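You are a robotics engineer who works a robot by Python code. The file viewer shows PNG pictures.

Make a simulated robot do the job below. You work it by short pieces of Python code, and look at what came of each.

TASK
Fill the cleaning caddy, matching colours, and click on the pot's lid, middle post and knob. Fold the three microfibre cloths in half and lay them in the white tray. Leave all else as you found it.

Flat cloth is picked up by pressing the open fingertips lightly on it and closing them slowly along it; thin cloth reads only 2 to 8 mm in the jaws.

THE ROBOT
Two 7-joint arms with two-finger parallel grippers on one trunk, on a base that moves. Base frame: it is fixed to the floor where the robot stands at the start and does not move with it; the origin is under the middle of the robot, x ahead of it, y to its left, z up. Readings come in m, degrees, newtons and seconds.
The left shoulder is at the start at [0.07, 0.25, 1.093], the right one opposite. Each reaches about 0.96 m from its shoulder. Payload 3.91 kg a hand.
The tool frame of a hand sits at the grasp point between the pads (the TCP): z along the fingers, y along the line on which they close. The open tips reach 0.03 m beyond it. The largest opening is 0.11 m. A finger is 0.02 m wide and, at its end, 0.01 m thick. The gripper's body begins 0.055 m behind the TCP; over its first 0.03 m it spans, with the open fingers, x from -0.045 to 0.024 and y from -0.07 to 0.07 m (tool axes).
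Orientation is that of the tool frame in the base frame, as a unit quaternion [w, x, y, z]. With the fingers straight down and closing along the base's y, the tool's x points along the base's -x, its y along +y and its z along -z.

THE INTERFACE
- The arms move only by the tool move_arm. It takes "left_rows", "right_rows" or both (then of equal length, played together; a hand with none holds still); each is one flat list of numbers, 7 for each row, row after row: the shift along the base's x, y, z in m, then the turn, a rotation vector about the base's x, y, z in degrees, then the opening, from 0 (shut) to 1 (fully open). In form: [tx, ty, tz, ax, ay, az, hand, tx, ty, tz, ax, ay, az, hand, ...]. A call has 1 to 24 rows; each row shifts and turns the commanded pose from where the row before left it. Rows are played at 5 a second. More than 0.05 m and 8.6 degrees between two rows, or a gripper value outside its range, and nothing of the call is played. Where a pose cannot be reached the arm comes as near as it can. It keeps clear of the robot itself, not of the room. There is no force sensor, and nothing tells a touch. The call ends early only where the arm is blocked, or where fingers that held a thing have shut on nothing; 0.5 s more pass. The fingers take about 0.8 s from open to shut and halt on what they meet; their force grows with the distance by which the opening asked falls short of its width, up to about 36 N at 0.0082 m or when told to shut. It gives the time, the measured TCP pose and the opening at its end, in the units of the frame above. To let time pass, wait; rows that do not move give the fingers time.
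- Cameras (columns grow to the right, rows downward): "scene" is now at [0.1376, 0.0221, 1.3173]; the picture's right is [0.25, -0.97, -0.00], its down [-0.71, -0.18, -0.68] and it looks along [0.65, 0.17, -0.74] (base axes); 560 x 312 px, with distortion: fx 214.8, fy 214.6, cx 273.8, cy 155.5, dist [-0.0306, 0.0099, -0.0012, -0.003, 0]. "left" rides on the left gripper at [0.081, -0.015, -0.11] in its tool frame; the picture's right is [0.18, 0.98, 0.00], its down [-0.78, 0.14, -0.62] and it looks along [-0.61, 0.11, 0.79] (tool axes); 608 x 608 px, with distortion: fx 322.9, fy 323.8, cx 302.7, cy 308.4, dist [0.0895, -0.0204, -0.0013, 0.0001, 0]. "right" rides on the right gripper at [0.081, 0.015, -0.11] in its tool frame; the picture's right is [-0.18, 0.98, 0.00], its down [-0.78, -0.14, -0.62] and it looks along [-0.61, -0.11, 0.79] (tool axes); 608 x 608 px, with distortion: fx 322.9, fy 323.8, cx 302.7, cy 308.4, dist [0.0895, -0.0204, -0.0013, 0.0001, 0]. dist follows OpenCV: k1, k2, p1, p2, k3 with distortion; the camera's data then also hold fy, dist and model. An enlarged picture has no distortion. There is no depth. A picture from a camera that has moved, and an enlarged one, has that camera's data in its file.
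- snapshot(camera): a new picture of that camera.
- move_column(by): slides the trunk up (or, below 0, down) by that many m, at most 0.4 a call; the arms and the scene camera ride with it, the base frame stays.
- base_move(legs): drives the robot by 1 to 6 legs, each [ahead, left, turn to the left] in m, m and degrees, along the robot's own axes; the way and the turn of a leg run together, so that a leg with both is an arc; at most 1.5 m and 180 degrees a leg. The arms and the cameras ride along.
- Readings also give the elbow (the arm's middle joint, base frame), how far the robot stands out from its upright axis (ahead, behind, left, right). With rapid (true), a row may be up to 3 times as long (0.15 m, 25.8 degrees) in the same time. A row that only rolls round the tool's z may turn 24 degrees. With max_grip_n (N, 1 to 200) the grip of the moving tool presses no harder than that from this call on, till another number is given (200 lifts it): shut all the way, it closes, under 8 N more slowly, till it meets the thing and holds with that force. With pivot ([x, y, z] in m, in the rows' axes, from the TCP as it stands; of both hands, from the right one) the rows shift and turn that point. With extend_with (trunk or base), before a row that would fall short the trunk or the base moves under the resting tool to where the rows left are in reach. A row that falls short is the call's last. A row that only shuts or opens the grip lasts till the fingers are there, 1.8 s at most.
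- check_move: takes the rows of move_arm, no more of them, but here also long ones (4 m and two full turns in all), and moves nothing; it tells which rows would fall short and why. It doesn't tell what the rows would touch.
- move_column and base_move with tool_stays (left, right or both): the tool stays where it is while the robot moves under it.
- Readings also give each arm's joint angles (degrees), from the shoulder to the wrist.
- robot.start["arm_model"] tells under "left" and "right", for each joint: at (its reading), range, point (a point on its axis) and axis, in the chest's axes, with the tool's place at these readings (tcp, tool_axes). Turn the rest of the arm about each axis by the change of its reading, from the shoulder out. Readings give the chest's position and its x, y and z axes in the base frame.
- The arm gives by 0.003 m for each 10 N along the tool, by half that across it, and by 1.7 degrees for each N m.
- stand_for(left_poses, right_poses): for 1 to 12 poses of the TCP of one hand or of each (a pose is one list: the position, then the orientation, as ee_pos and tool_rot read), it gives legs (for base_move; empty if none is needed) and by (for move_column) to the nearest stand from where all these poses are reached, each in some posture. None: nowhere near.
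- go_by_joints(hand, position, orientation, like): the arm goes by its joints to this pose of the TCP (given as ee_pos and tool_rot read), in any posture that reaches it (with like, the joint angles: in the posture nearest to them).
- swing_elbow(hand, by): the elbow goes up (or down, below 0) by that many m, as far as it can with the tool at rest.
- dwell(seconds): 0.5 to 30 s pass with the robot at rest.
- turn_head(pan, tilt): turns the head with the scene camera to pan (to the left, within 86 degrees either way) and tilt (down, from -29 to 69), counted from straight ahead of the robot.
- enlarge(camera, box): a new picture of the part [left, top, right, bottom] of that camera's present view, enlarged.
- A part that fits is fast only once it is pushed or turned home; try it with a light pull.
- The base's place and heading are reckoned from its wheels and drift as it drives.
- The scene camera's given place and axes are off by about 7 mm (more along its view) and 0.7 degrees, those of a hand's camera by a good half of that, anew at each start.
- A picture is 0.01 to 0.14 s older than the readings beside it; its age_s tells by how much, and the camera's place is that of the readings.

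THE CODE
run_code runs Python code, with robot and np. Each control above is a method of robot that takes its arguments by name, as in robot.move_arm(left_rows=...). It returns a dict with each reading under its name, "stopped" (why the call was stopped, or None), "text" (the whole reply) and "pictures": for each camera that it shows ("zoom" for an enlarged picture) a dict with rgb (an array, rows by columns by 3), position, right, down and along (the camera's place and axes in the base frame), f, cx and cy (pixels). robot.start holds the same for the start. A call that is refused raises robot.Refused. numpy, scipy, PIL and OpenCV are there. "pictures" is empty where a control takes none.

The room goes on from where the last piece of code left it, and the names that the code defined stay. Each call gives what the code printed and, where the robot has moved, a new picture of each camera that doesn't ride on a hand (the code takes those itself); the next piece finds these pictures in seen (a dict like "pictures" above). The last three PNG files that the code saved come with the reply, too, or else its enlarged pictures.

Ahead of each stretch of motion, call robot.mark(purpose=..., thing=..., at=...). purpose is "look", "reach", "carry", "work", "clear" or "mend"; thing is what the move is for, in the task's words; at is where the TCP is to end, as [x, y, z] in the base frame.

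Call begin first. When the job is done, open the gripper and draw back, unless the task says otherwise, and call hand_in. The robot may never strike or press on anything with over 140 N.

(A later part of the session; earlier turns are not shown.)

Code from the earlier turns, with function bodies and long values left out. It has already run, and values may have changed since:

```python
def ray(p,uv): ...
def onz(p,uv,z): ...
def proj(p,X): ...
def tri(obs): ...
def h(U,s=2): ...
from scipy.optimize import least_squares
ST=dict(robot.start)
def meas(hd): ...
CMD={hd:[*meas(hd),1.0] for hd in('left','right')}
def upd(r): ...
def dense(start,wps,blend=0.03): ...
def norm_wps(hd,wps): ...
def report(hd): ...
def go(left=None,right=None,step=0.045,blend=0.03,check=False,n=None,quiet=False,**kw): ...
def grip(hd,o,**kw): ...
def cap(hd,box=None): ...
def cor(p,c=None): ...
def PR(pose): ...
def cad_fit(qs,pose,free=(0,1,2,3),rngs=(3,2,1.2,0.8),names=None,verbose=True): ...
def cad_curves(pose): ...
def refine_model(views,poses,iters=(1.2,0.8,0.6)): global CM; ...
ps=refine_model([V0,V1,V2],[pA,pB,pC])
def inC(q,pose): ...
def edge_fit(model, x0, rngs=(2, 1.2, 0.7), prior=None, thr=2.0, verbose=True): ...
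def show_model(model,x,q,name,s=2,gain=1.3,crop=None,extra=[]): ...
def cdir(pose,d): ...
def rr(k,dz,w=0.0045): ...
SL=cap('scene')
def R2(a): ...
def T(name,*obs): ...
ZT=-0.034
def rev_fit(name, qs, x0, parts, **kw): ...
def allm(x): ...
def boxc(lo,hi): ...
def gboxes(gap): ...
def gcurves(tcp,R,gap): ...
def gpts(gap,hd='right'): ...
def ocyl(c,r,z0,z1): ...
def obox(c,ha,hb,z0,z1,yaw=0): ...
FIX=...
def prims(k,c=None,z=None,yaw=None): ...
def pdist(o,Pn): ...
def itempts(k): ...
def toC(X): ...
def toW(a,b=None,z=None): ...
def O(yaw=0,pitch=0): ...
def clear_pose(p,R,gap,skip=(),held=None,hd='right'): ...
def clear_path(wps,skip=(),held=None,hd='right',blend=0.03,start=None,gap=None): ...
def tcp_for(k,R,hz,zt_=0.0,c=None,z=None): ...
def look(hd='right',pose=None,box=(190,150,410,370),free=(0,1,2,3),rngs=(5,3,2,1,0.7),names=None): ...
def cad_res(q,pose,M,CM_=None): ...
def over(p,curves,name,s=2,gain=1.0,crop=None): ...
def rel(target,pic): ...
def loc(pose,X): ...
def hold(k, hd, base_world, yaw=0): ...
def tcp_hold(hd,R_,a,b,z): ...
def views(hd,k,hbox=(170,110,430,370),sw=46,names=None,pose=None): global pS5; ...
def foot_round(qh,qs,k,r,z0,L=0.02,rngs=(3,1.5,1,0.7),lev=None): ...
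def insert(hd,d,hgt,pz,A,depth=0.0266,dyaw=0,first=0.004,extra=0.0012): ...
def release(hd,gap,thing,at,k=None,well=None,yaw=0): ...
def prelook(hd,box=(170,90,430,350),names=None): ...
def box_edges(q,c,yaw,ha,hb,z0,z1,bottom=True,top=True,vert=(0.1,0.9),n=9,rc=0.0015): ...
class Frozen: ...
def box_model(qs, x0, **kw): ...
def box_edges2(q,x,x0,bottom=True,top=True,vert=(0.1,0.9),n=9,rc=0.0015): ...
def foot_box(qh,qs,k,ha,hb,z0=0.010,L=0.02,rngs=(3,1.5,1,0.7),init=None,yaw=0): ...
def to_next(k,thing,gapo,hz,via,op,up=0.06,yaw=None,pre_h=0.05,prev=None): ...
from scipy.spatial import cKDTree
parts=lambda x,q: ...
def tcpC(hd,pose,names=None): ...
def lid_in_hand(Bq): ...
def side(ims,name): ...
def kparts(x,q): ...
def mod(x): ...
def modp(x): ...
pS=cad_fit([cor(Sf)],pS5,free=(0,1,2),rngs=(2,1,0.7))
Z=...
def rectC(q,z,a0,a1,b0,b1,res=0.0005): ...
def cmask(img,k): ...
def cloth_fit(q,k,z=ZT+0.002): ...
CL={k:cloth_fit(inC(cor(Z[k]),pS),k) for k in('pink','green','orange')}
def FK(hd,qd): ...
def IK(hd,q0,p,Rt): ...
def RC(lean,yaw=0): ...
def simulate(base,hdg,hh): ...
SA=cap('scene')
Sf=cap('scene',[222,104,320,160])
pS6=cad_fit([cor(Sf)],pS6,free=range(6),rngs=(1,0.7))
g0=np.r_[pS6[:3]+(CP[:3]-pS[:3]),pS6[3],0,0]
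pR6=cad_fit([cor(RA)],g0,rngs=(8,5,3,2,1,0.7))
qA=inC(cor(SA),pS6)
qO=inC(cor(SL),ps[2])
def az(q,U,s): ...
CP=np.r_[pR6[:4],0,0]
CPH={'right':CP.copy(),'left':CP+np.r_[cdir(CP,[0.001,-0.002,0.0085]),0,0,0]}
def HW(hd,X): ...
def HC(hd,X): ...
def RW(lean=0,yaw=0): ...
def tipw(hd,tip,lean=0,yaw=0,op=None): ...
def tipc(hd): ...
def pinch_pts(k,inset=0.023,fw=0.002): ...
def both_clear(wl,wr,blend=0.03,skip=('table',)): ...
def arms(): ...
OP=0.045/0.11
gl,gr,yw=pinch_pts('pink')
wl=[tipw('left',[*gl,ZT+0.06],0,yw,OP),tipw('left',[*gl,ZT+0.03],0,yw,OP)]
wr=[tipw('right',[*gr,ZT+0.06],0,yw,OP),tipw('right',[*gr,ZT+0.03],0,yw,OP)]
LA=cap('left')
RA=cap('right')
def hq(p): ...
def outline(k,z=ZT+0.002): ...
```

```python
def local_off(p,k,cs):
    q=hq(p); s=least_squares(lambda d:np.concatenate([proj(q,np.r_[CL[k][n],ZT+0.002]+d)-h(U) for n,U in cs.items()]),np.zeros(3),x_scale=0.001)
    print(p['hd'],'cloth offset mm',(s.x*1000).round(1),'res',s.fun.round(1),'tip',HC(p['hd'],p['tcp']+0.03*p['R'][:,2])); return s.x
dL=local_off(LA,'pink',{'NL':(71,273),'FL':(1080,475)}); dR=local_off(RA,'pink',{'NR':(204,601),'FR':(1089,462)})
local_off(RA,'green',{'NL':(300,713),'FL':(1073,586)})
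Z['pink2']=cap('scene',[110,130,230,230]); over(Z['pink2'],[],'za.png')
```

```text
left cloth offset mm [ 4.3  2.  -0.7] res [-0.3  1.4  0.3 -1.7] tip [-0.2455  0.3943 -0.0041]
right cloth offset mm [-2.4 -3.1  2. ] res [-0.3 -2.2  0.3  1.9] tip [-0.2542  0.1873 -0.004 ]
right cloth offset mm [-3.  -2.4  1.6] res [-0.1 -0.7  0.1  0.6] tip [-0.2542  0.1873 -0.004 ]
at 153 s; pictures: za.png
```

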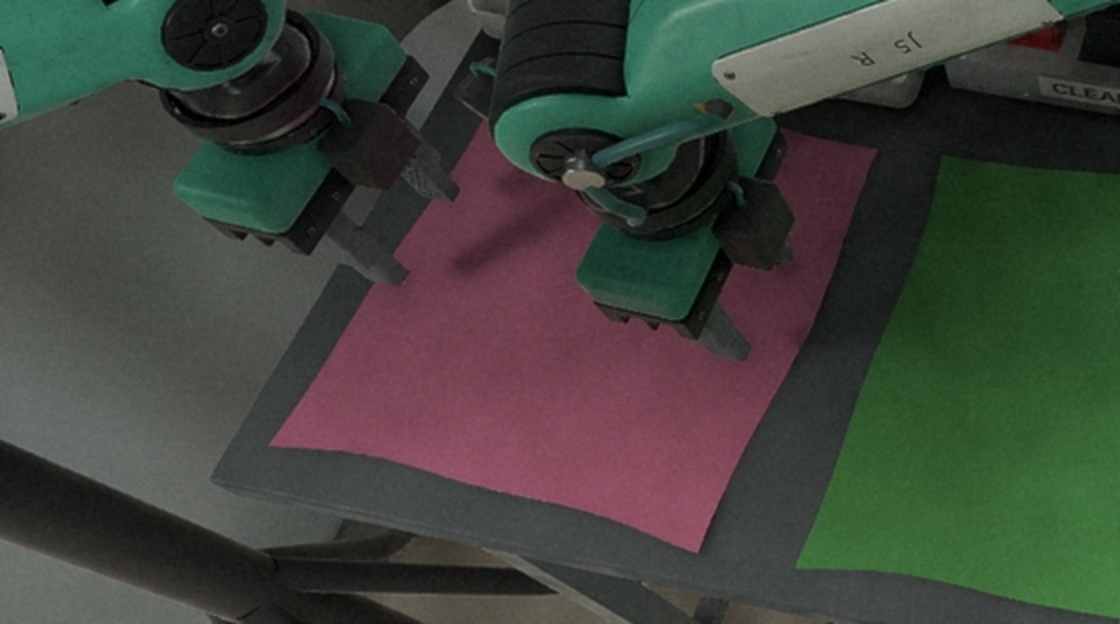

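```python
def touch(gl,gr,yw,dL,dR,press=0.0025):
    T_={}
    for hd,g,d in(('left',gl,dL),('right',gr,dR)):
        T_[hd]=CMD[hd][0]+cdir(CP,np.r_[g,ZT+0.002-press]+d-tipc(hd))
    go(left=[(T_['left']+[0,0,0.012],),(T_['left'],)],right=[(T_['right']+[0,0,0.012],),(T_['right'],)],n=5,blend=0.003)
robot.mark(purpose='reach',thing='pink cloth',at=HW('right',[*gr,ZT+0.03]).tolist())
touch(gl,gr,yw,dL,dR)
LB=cap('left'); RB=cap('right'); side([over(LB,[],None,s=1,gain=1.2),over(RB,[],None,s=1,gain=1.2)],'za.png')
side([over(cap('left',[200,200,400,340]),[],None,s=1,gain=1.3),over(cap('right',[200,200,400,340]),[],None,s=1,gain=1.3)],'zb.png')
print(tipc('left'),tipc('right'))
```

```text
left at [0.2669 0.5448 0.8062] uv [0.5509 0.254 ] err mm [0.4 0.2 5.7] deg [ 0.36 -0.31  0.22] gap 0.0435 t 154.8
right at [0.3884 0.3697 0.7974] uv [0.5346 0.0415] err mm [-0.6 -0.9  2.9] deg [-0.15  0.2   0.22] gap 0.0439 t 154.8
[-0.2409  0.3978 -0.0294] [-0.2565  0.1832 -0.0297]
at 155 s; pictures: scene, za.png, zb.png
```

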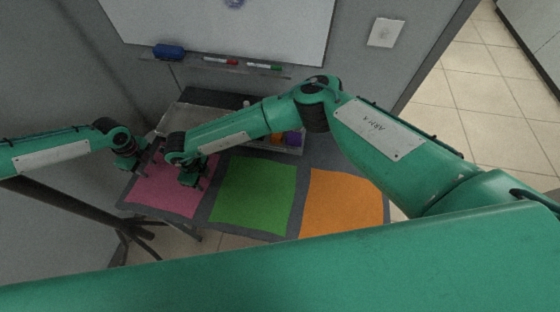

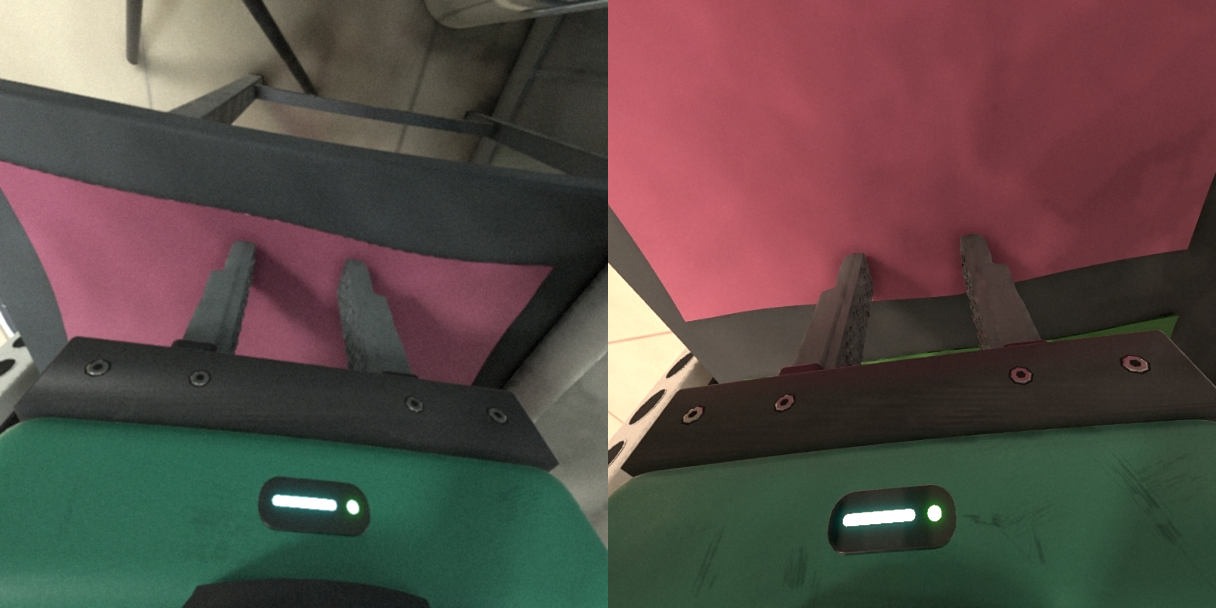

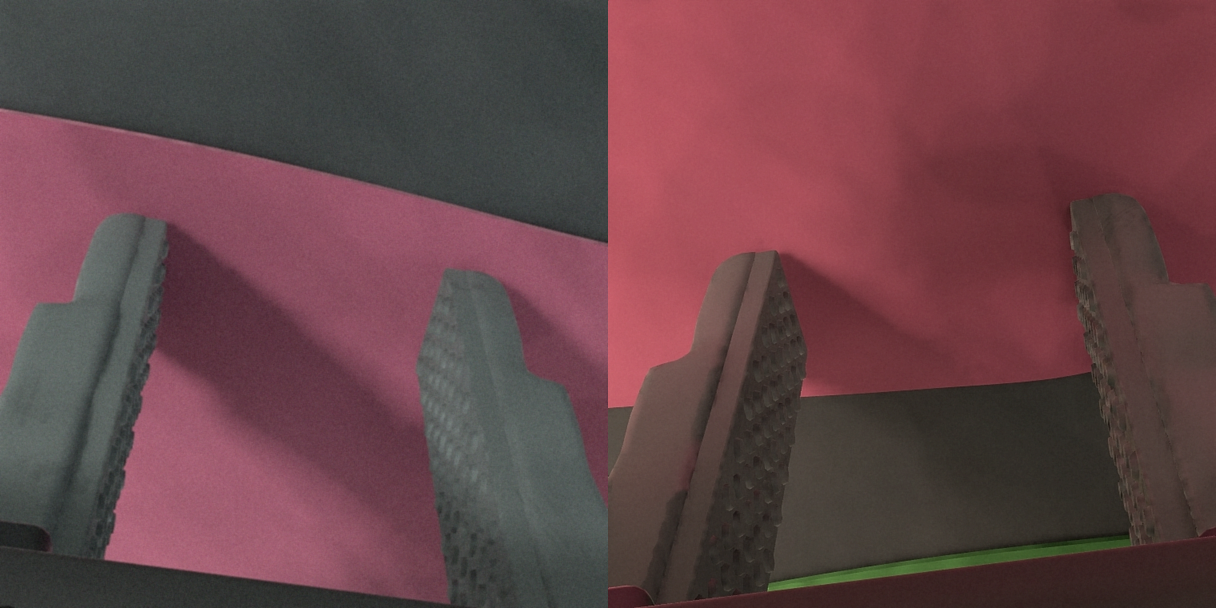

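```python
def ease(target=0.0022):
    w={hd:[(CMD[hd][0]+[0,0,(meas(hd)[0][2]-CMD[hd][0][2])-target],)] for hd in('left','right')}
    go(left=w['left'],right=w['right'],n=1)
def close_slow(n=8):
    o=[np.linspace(CMD[hd][2],0,n+1)[1:] for hd in('left','right')]
    rows=[np.c_[np.zeros((n+1,6)),np.r_[oo,0]].ravel().tolist() for oo in o]
    r=upd(robot.move_arm(left_rows=rows[0],right_rows=rows[1],max_grip_n=200)); print(r['stopped'])
    for hd in('left','right'): CMD[hd][2]=0.0; report(hd)
robot.mark(purpose='work',thing='pink cloth',at=meas('right')[0].tolist())
ease(); close_slow()
LC=cap('left'); RC_=cap('right'); side([over(LC,[],None,s=1,gain=1.2),over(RC_,[],None,s=1,gain=1.2)],'za.png')
side([over(cap('left',[220,190,380,350]),[],None,s=1,gain=1.3),over(cap('right',[220,190,380,350]),[],None,s=1,gain=1.3)],'zb.png')
Sx=cap('scene',[110,130,230,230]); over(inC(cor(Sx),pS6),[outline('pink')],'zc.png')
```

```text
left at [0.2669 0.5449 0.8064] uv [0.551  0.2541] err mm [0.4 0.3 2.4] deg [ 0.31 -0.15  0.22] gap 0.0435 t 155.2
right at [0.3884 0.3699 0.7974] uv [0.5347 0.0416] err mm [-0.6 -0.7  2.2] deg [-0.2   0.1   0.22] gap 0.0439 t 155.2
None
left at [0.2674 0.5447 0.8064] uv [0.5513 0.2536] err mm [0.9 0.1 2.4] deg [-0.15 -0.31 -0.29] gap 0.0024 t 163.4
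right at [0.3877 0.3698 0.7975] uv [0.5341 0.042 ] err mm [-1.3 -0.8  2.3] deg [-0.21  0.36  0.17] gap 0.0061 t 163.4
at 163 s; pictures: scene, za.png, zb.png, zc.png
```

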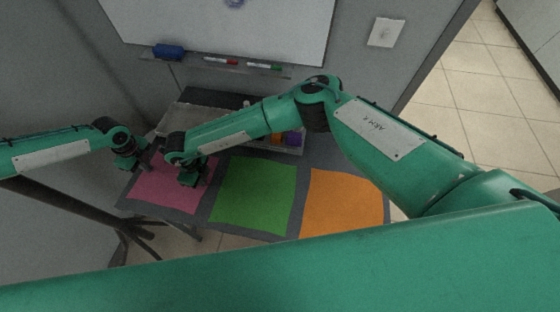

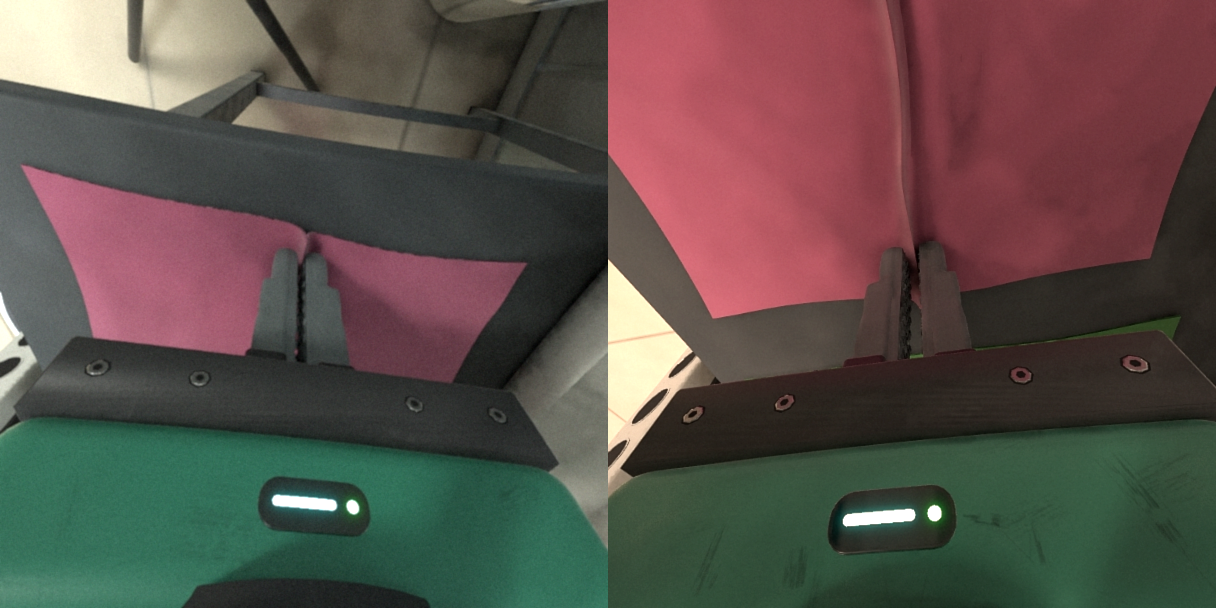

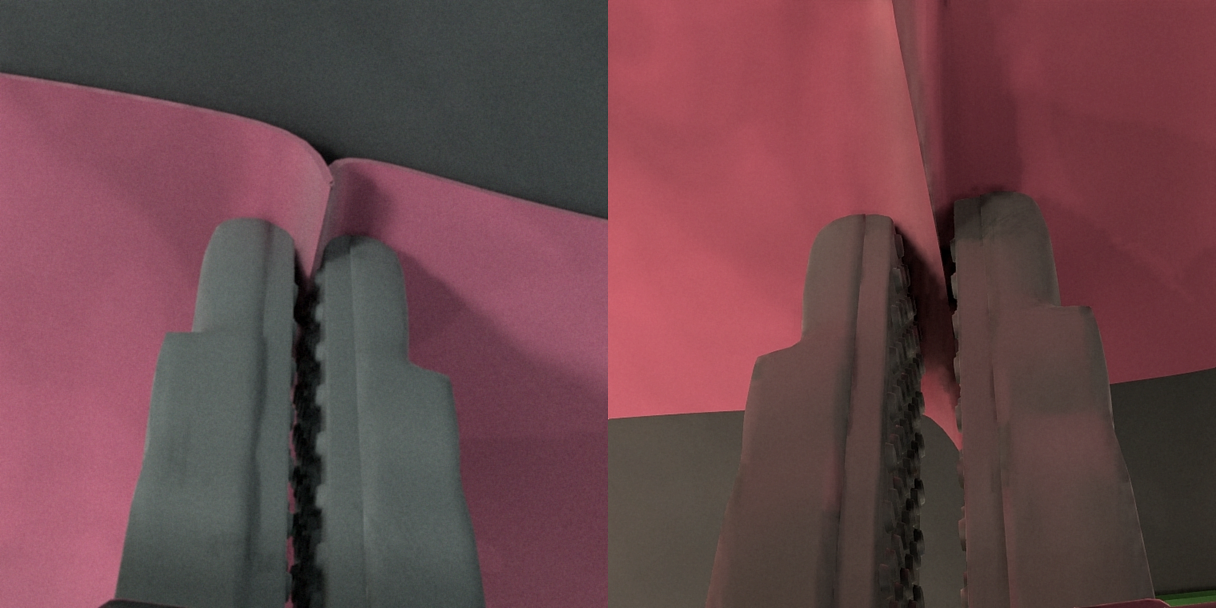

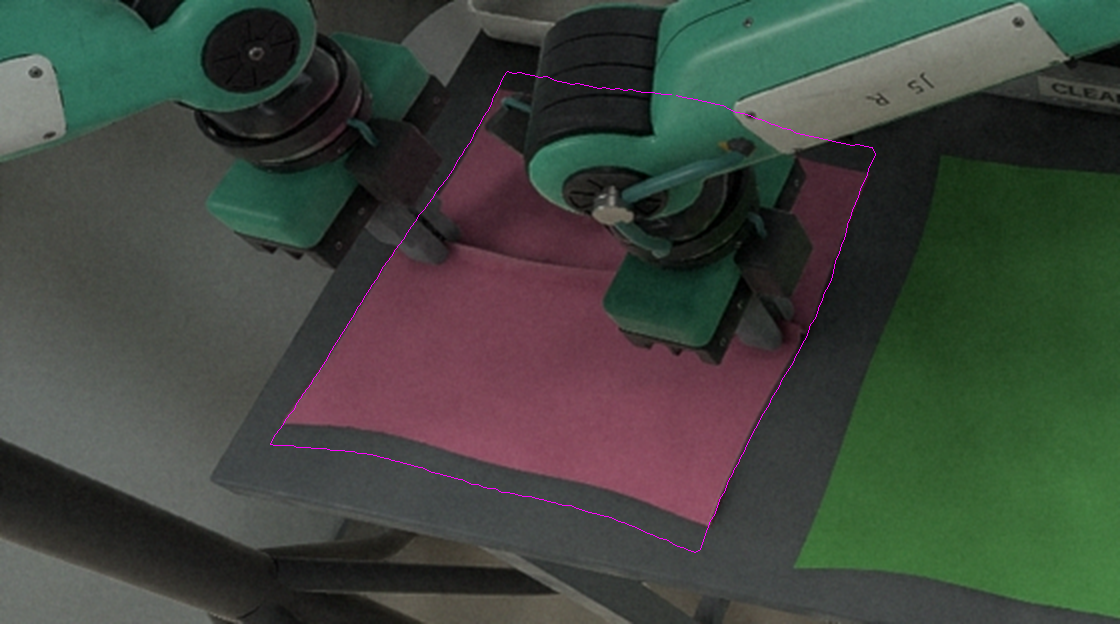

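```python
def sym(p,Us):
    q=hq(p); t=HC(p['hd'],p['tcp']+0.03*p['R'][:,2]); Pn=onz(q,np.array(Us,float),t[2]); n=(PR(CP).T@p['R'][:,1]); print(p['hd'],'corner distances',((Pn-t)@n*1000).round(1))
sym(LC,[(22,166),(527,263)]); sym(RC_,[(104,318),(542,259)])
TL=HC('left',CMD['left'][0]+0.03*CMD['left'][1][:,2]); TR=HC('right',CMD['right'][0]+0.03*CMD['right'][1][:,2]); print(TL,TR)
robot.mark(purpose='work',thing='pink cloth',at=(CMD['right'][0]+[0,0,0.15]).tolist())
go(left=[(CMD['left'][0]+[0,0,0.15],)],right=[(CMD['right'][0]+[0,0,0.15],)],step=0.018); arms()
LD=cap('left'); RD_=cap('right'); side([over(LD,[],None,s=1,gain=1.2),over(RD_,[],None,s=1,gain=1.2)],'za.png')
Sx=cap('scene',[90,115,230,225]); over(Sx,[],'zc.png')
```

```text
left corner distances [-112.5  107. ]
right corner distances [-112.8  106.4]
[-0.2416  0.3978 -0.0316] [-0.2553  0.1835 -0.0319]
left at [0.267  0.5449 0.9539] uv [0.5511 0.254 ] err mm [ 0.5  0.3 -0.1] deg [-0.31 -0.1  -0.29] gap 0.0024 t 166.0
right at [0.3887 0.3703 0.9454] uv [0.5352 0.0418] err mm [-0.3 -0.3  0.2] deg [ 0.1  -0.05  0.07] gap 0.002 t 166.0
L [89.3, 63.0, -105.0, 102.9, 86.3, -74.8, -72.1] elbow [-0.585  0.498  0.448] pole 0.203
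R [85.4, -7.9, -102.3, 84.0, -93.8, 77.9, 25.1] elbow [-0.137 -0.161  0.42 ]
at 167 s; pictures: scene, za.png, zc.png
```

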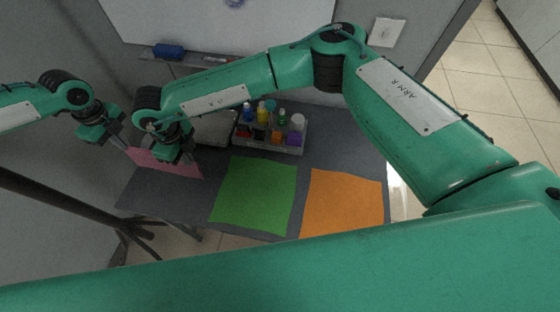

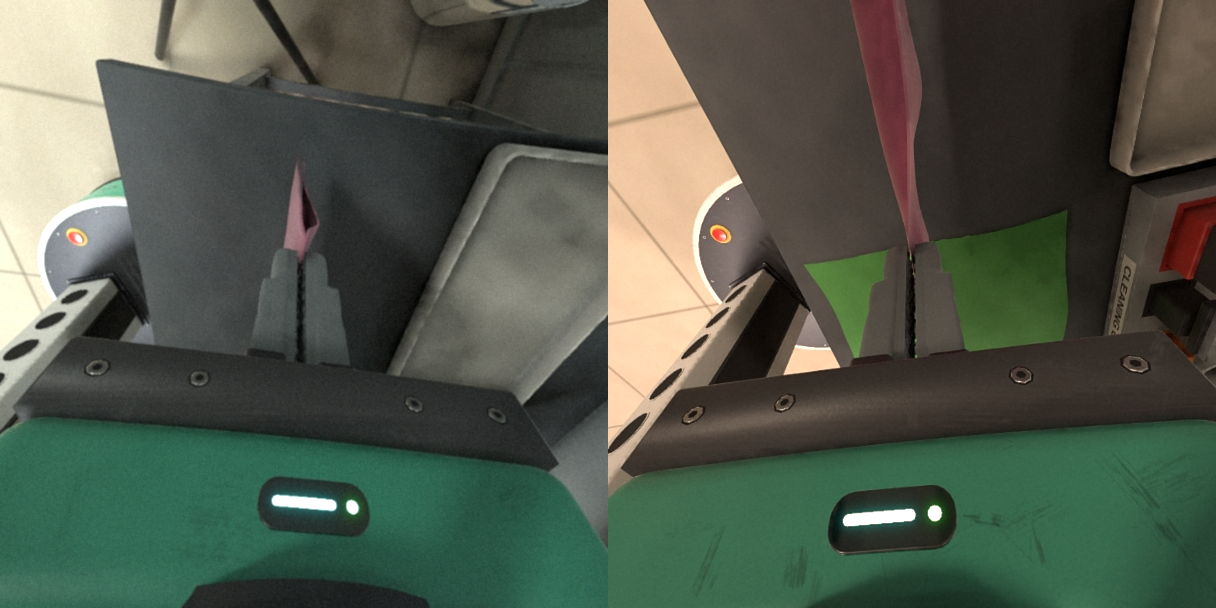

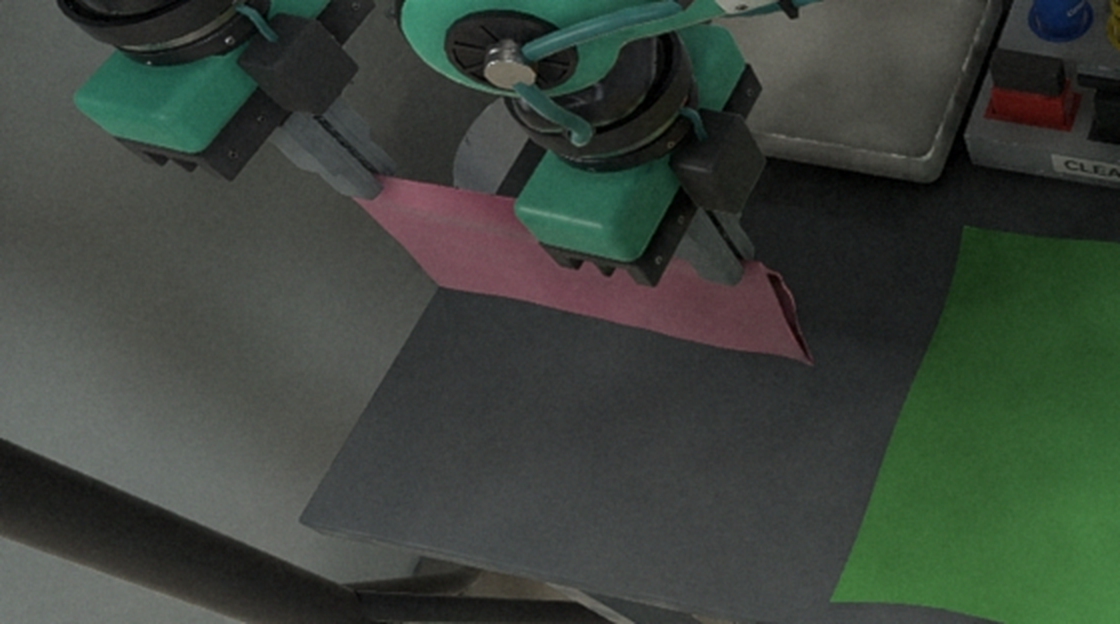

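```python
Xb,e=tri([(hq(LD),(300,160)),(inC(cor(Sx),pS6),h((440,287)))]); print('bottom corner',Xb,e,'tip',tipc('left'))
OFF={'left':np.r_[dL[:2],0.0025],'right':np.r_[dR[:2],0.0025]}
def cmdtip(hd): return HC(hd,CMD[hd][0]+0.03*CMD[hd][1][:,2])-OFF[hd]
SEP=np.linalg.norm((cmdtip('left')-cmdtip('right'))[:2]); print(SEP)
def pair(path,op=None):
    # path of (a,b,z,lean,yaw) for the point midway between the finger tips
    wl=[];wr=[]
    for a,b,z,l,y in path:
        d=np.r_[R2(np.radians(y))@[0,SEP/2],0]
        wl.append(tipw('left',np.array([a,b,z])+d+OFF['left'],l,y,op)); wr.append(tipw('right',np.array([a,b,z])-d+OFF['right'],l,y,op))
    return wl,wr
BT=0.2985
wl,wr=pair([(-0.17,BT,0.130,8,0),(0.043,BT,0.130,38,0)])
both_clear(wl,wr); r=go(left=wl,right=wr,step=0.022,check=True)
if 'every row' in r['text']:
    robot.mark(purpose='carry',thing='pink cloth',at=wr[-1][0].tolist())
    go(left=wl,right=wr,step=0.022); arms()
    LD=cap('left'); RD_=cap('right'); side([over(LD,[],None,s=1,gain=1.2),over(RD_,[],None,s=1,gain=1.2)],'za.png')
    Sx=cap('scene',[130,70,270,170]); over(Sx,[],'zc.png')
```

```text
bottom corner [-0.2466  0.4198 -0.0017] [0.0033, 0.0033] tip [-0.2411  0.3976  0.1183]
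0.209278226366555
clear mm: {'hands': 57, 'l-ledge': 71, 'r-ledge': 78, 'r-blue': 84, 'r-red': 101, 'r-tray': 134, 'r-caddy': 134}
15 rows: every row is in reach
left at [0.472  0.7212 0.9615] uv [0.8214 0.2613] err mm [ 0.2  0.3 -0.2] deg [-0.13 -0.17  0.25] gap 0.0024 t 170.7
right at [0.599  0.5516 0.9538] uv [0.8128 0.0496] err mm [-0.7  0.5  0.6] deg [-0.11 -0.21 -0.03] gap 0.002 t 170.7
L [81.4, 41.5, -96.7, 71.4, 77.3, -38.9, -73.5] elbow [-0.448  0.445  0.408] pole 0.17
R [90.1, -9.4, -116.5, 59.8, -117.0, 70.3, 11.9] elbow [-0.14  -0.153  0.448]
at 172 s; pictures: scene, za.png, zc.png
```

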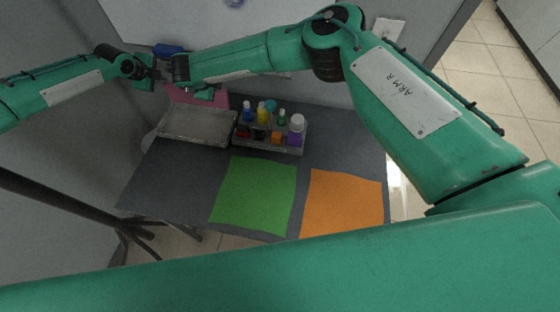

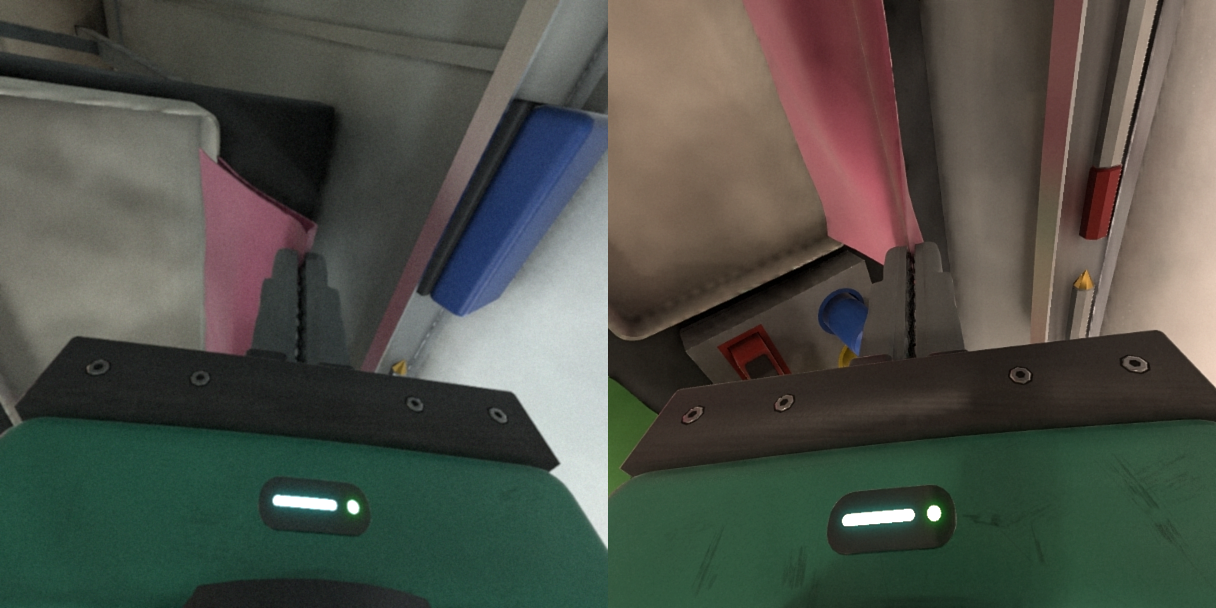

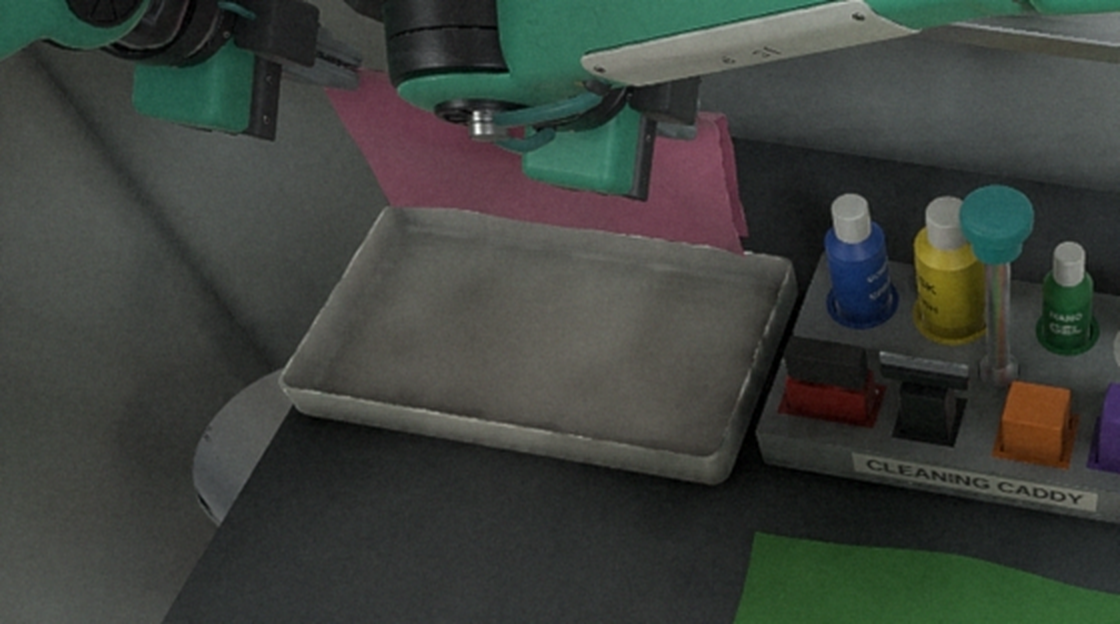

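```python
qx=inC(cor(Sx),pS6)
def hqt(p):
    q=hq(p); q['position']=q['position']-OFF[p['hd']]; return q
print(tri([(hqt(LD),(201,150)),(qx,h((388,207)))])); print(tri([(hqt(RD_),(221,236)),(qx,h((743,252)))])); print(tipc('left')-OFF['left'],tipc('right')-OFF['right'])
rim=np.array([[-0.095,0.156],[-0.095,0.441],[0.069,0.441],[0.069,0.156],[-0.095,0.156]]); RIM=np.vstack([np.linspace(np.r_[rim[i],-0.007],np.r_[rim[i+1],-0.007],20) for i in range(4)])
side([over(hqt(LD),[RIM],None,s=1,gain=1.2),over(hqt(RD_),[RIM],None,s=1,gain=1.2)],'za.png')
side([over(cap('left',[170,110,350,290]),[],None,s=1,gain=1.3),over(cap('right',[180,150,340,310]),[],None,s=1,gain=1.3)],'zb.png')
```

```text
(array([0.0455, 0.4249, 0.0135]), [0.0013, 0.0013])
(array([0.044 , 0.1771, 0.0221]), [0.0006, 0.0006])
[0.0434 0.4032 0.1298] [0.0428 0.1946 0.1306]
at 172 s; pictures: za.png, zb.png
```

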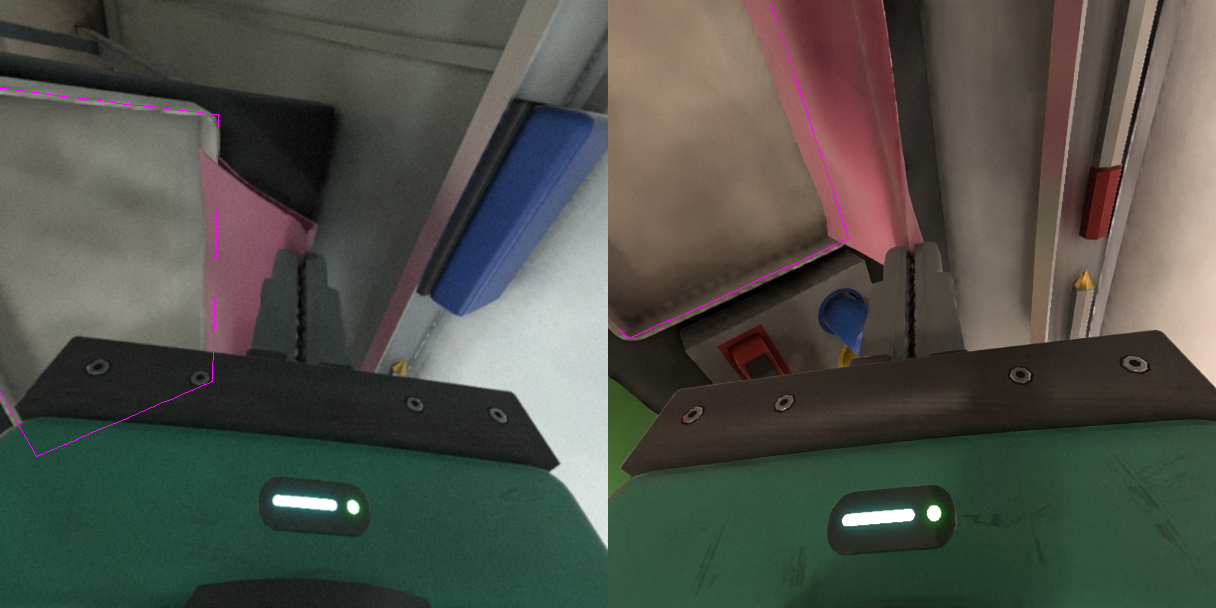

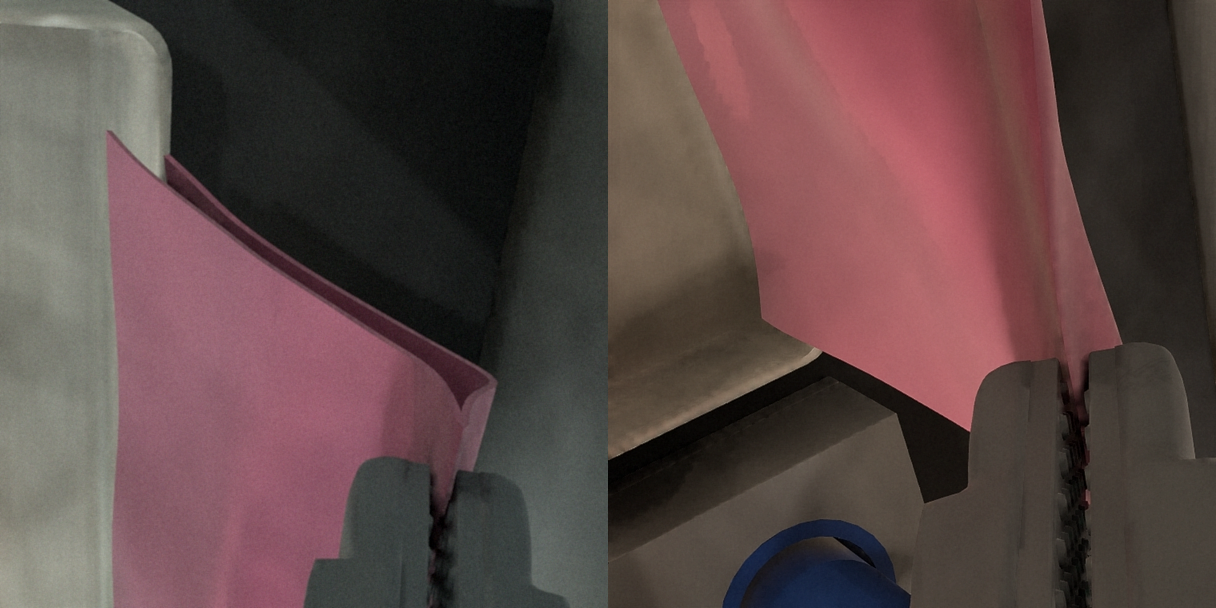

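```python
def laypath(dz=0,da=0): return [(0.052+da,BT,0.098+dz,38,0),(0.050+da,BT,0.083+dz,38,0),(0.030+da,BT,0.069+dz,36,0),(-0.015+da,BT,0.031+dz,30,0),(-0.052+da,BT,0.0+dz,23,0),(-0.063+da,BT,-0.013+dz,20,0)]
wl,wr=pair(laypath())
both_clear(wl,wr,blend=0.006); r=go(left=wl,right=wr,step=0.013,blend=0.006,check=True)
def shots():
    global LD,RD_,Sx
    LD=cap('left'); RD_=cap('right'); side([over(LD,[],None,s=1,gain=1.2),over(RD_,[],None,s=1,gain=1.2)],'za.png')
    Sx=cap('scene',[140,85,260,160]); over(Sx,[],'zc.png',gain=1.2)
if 'every row' in r['text']:
    robot.mark(purpose='work',thing='pink cloth',at=wr[-1][0].tolist())
    go(left=wl,right=wr,step=0.013,blend=0.006); arms(); shots()
    side([over(cap('left',[180,100,560,340]),[],None,s=1,gain=1.2),over(cap('right',[200,100,580,340]),[],None,s=1,gain=1.2)],'zb.png')
```

```text
clear mm: {'r-tray': 9, 'l-tray': 14, 'r-caddy': 45, 'r-red': 45, 'hands': 57, 'r-blue': 66, 'l-ledge': 68}
17 rows: every row is in reach
left at [0.3959 0.659  0.8226] uv [0.7231 0.2611] err mm [ 0.  -0.2 -0.7] deg [-0.15 -0.02  0.3 ] gap 0.0024 t 176.1
right at [0.523  0.4894 0.8152] uv [0.7146 0.0493] err mm [-0.8 -0.1  0.4] deg [ 0.11 -0.1   0.01] gap 0.002 t 176.1
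L [74.3, 43.2, -102.6, 72.7, 79.5, -44.9, -74.6] elbow [-0.467  0.448  0.369] pole 0.172
R [76.8, -11.3, -114.8, 57.0, -111.5, 66.4, 10.5] elbow [-0.158 -0.146  0.359]
at 176 s; pictures: scene, za.png, zc.png, zb.png
```

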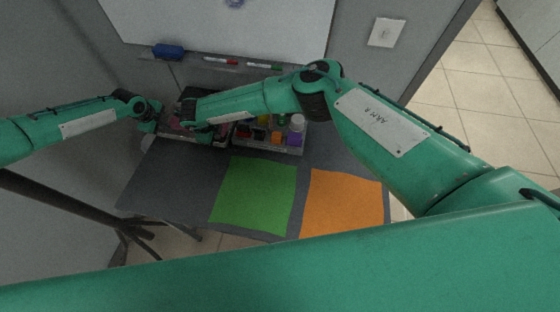

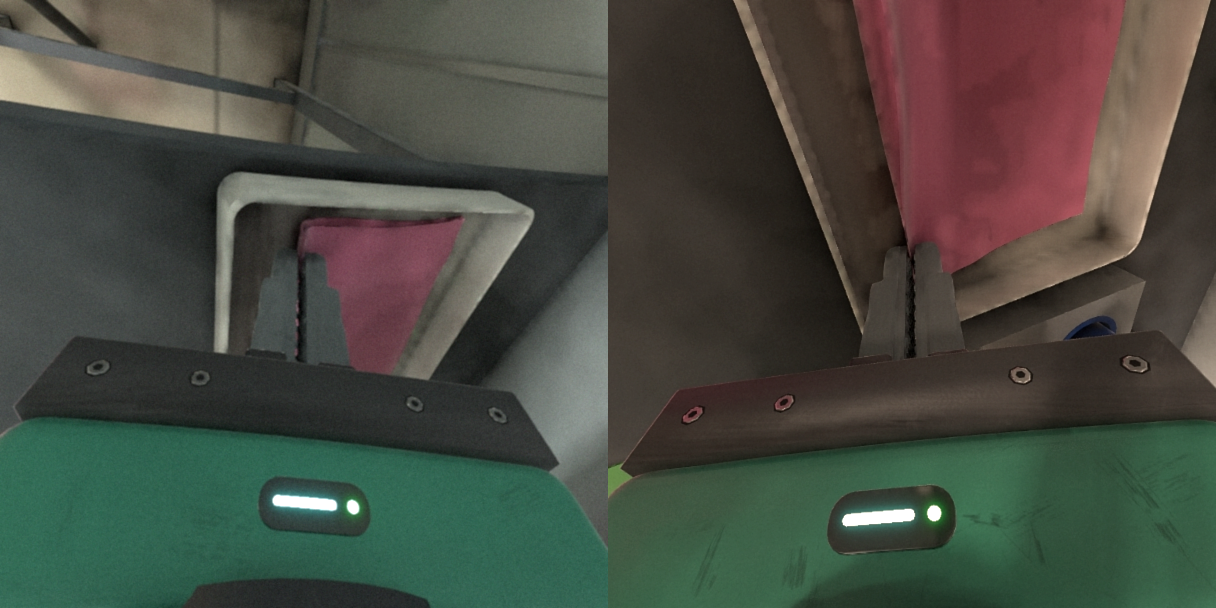

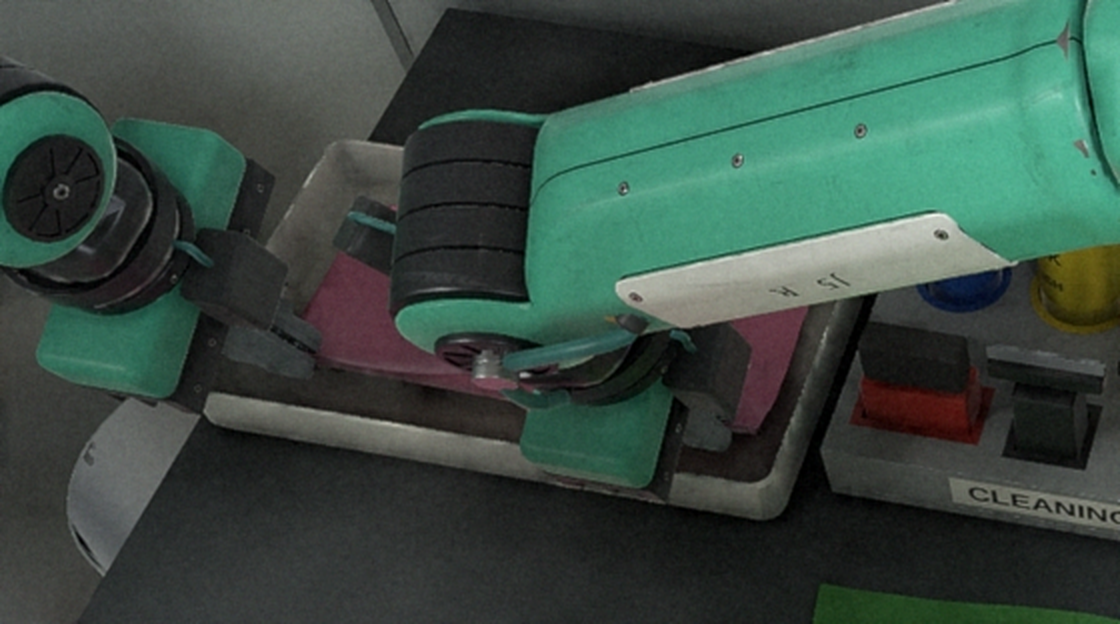

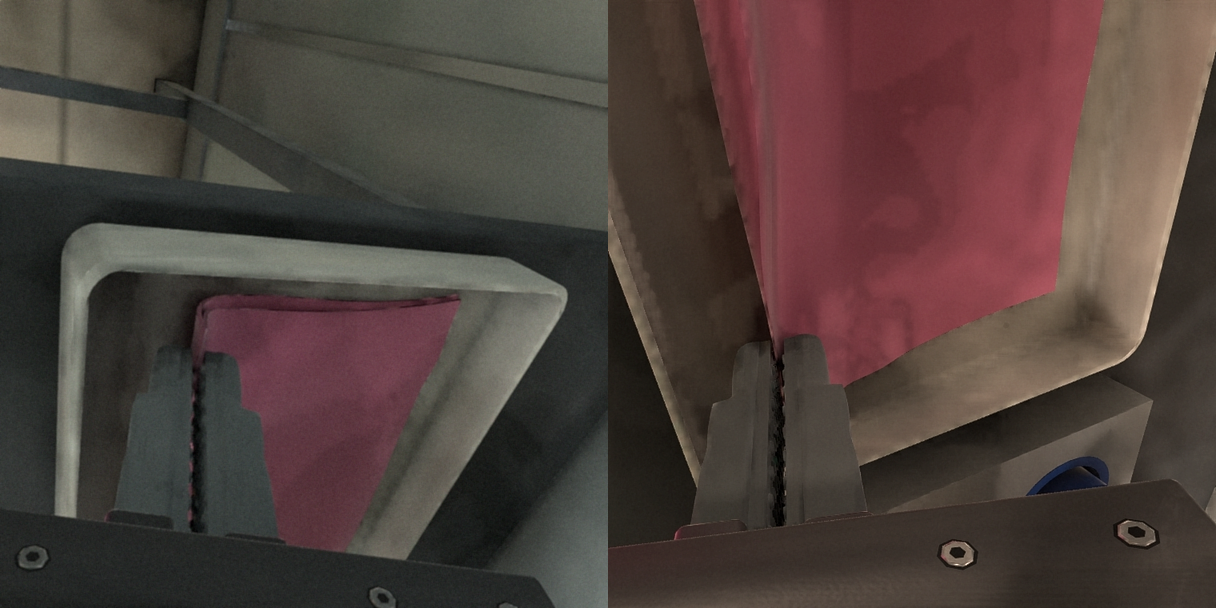

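```python
def let_go(thing,at):
    robot.mark(purpose='clear',thing=thing,at=np.array(at).tolist())
    grip(['left','right'],0.013/0.11)
def to_cloth(k,dz=0):
    gl,gr,yw=pinch_pts(k); wl,wr=pair([(-0.074,BT,0.028+dz,18,0),(-0.17,BT-0.02,0.05,8,0)])
    wl[0]=(*wl[0][:2],0.13); wr[0]=(*wr[0][:2],0.13); wl[1]=(*wl[1][:2],0.25); wr[1]=(*wr[1][:2],0.25)
    for w,hd,g in((wl,'left',gl),(wr,'right',gr)):
        w+=[tipw(hd,np.r_[g+[0.005,0.02],ZT+0.05]+OFF[hd],0,yw,OP),tipw(hd,np.r_[g,ZT+0.03]+OFF[hd],0,yw,OP)]
    return gl,gr,yw,wl,wr
gl,gr,yw,wl,wr=to_cloth('green')
let_go('pink cloth',wr[0][0])
both_clear(wl,wr,blend=0.02); r=go(left=wl,right=wr,blend=0.02,check=True)
if 'every row' in r['text']:
    robot.mark(purpose='reach',thing='green cloth',at=HW('right',[*gr,ZT+0.03]).tolist())
    go(left=wl,right=wr,blend=0.02); arms()
    LA=cap('left'); RA=cap('right')
    over(hq(LA),[outline('green')],'za.png',gain=1.2); over(hq(RA),[outline('green'),outline('orange')],'zb.png',gain=1.1)
    Sx=cap('scene',[150,92,250,152]); over(Sx,[],'zc.png',gain=1.3)
```

```text
left at [0.3958 0.6591 0.8231] uv [0.7231 0.2612] err mm [-0.1 -0.1 -0.2] deg [-0.25  0.02  0.29] gap 0.0133 t 176.8
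right at [0.5232 0.4902 0.8149] uv [0.7152 0.0498] err mm [-0.6  0.7  0.1] deg [-0.04 -0.16 -0.01] gap 0.0133 t 176.8
clear mm: {'r-tray': 5, 'l-tray': 8, 'r-caddy': 45, 'r-red': 45, 'hands': 56, 'r-blue': 77, 'r-black': 90}
12 rows: every row is in reach
left at [0.4508 0.3128 0.8341] uv [ 0.5471 -0.042 ] err mm [0.3 0.4 0. ] deg [-0.16  0.2   0.04] gap 0.0435 t 180.3
right at [0.5782 0.1475 0.8261] uv [ 0.5415 -0.2507] err mm [-0.8  1.5  0.5] deg [0.   0.   0.15] gap 0.0452 t 180.3
L [74.6, 32.7, -108.8, 112.0, 66.6, -70.8, -23.9] elbow [-0.408  0.406  0.359] pole 0.206
R [79.1, 27.5, -120.3, 120.9, -118.7, 66.2, 31.7] elbow [-0.089 -0.403  0.379]
at 180 s; pictures: scene, za.png, zb.png, zc.png
```

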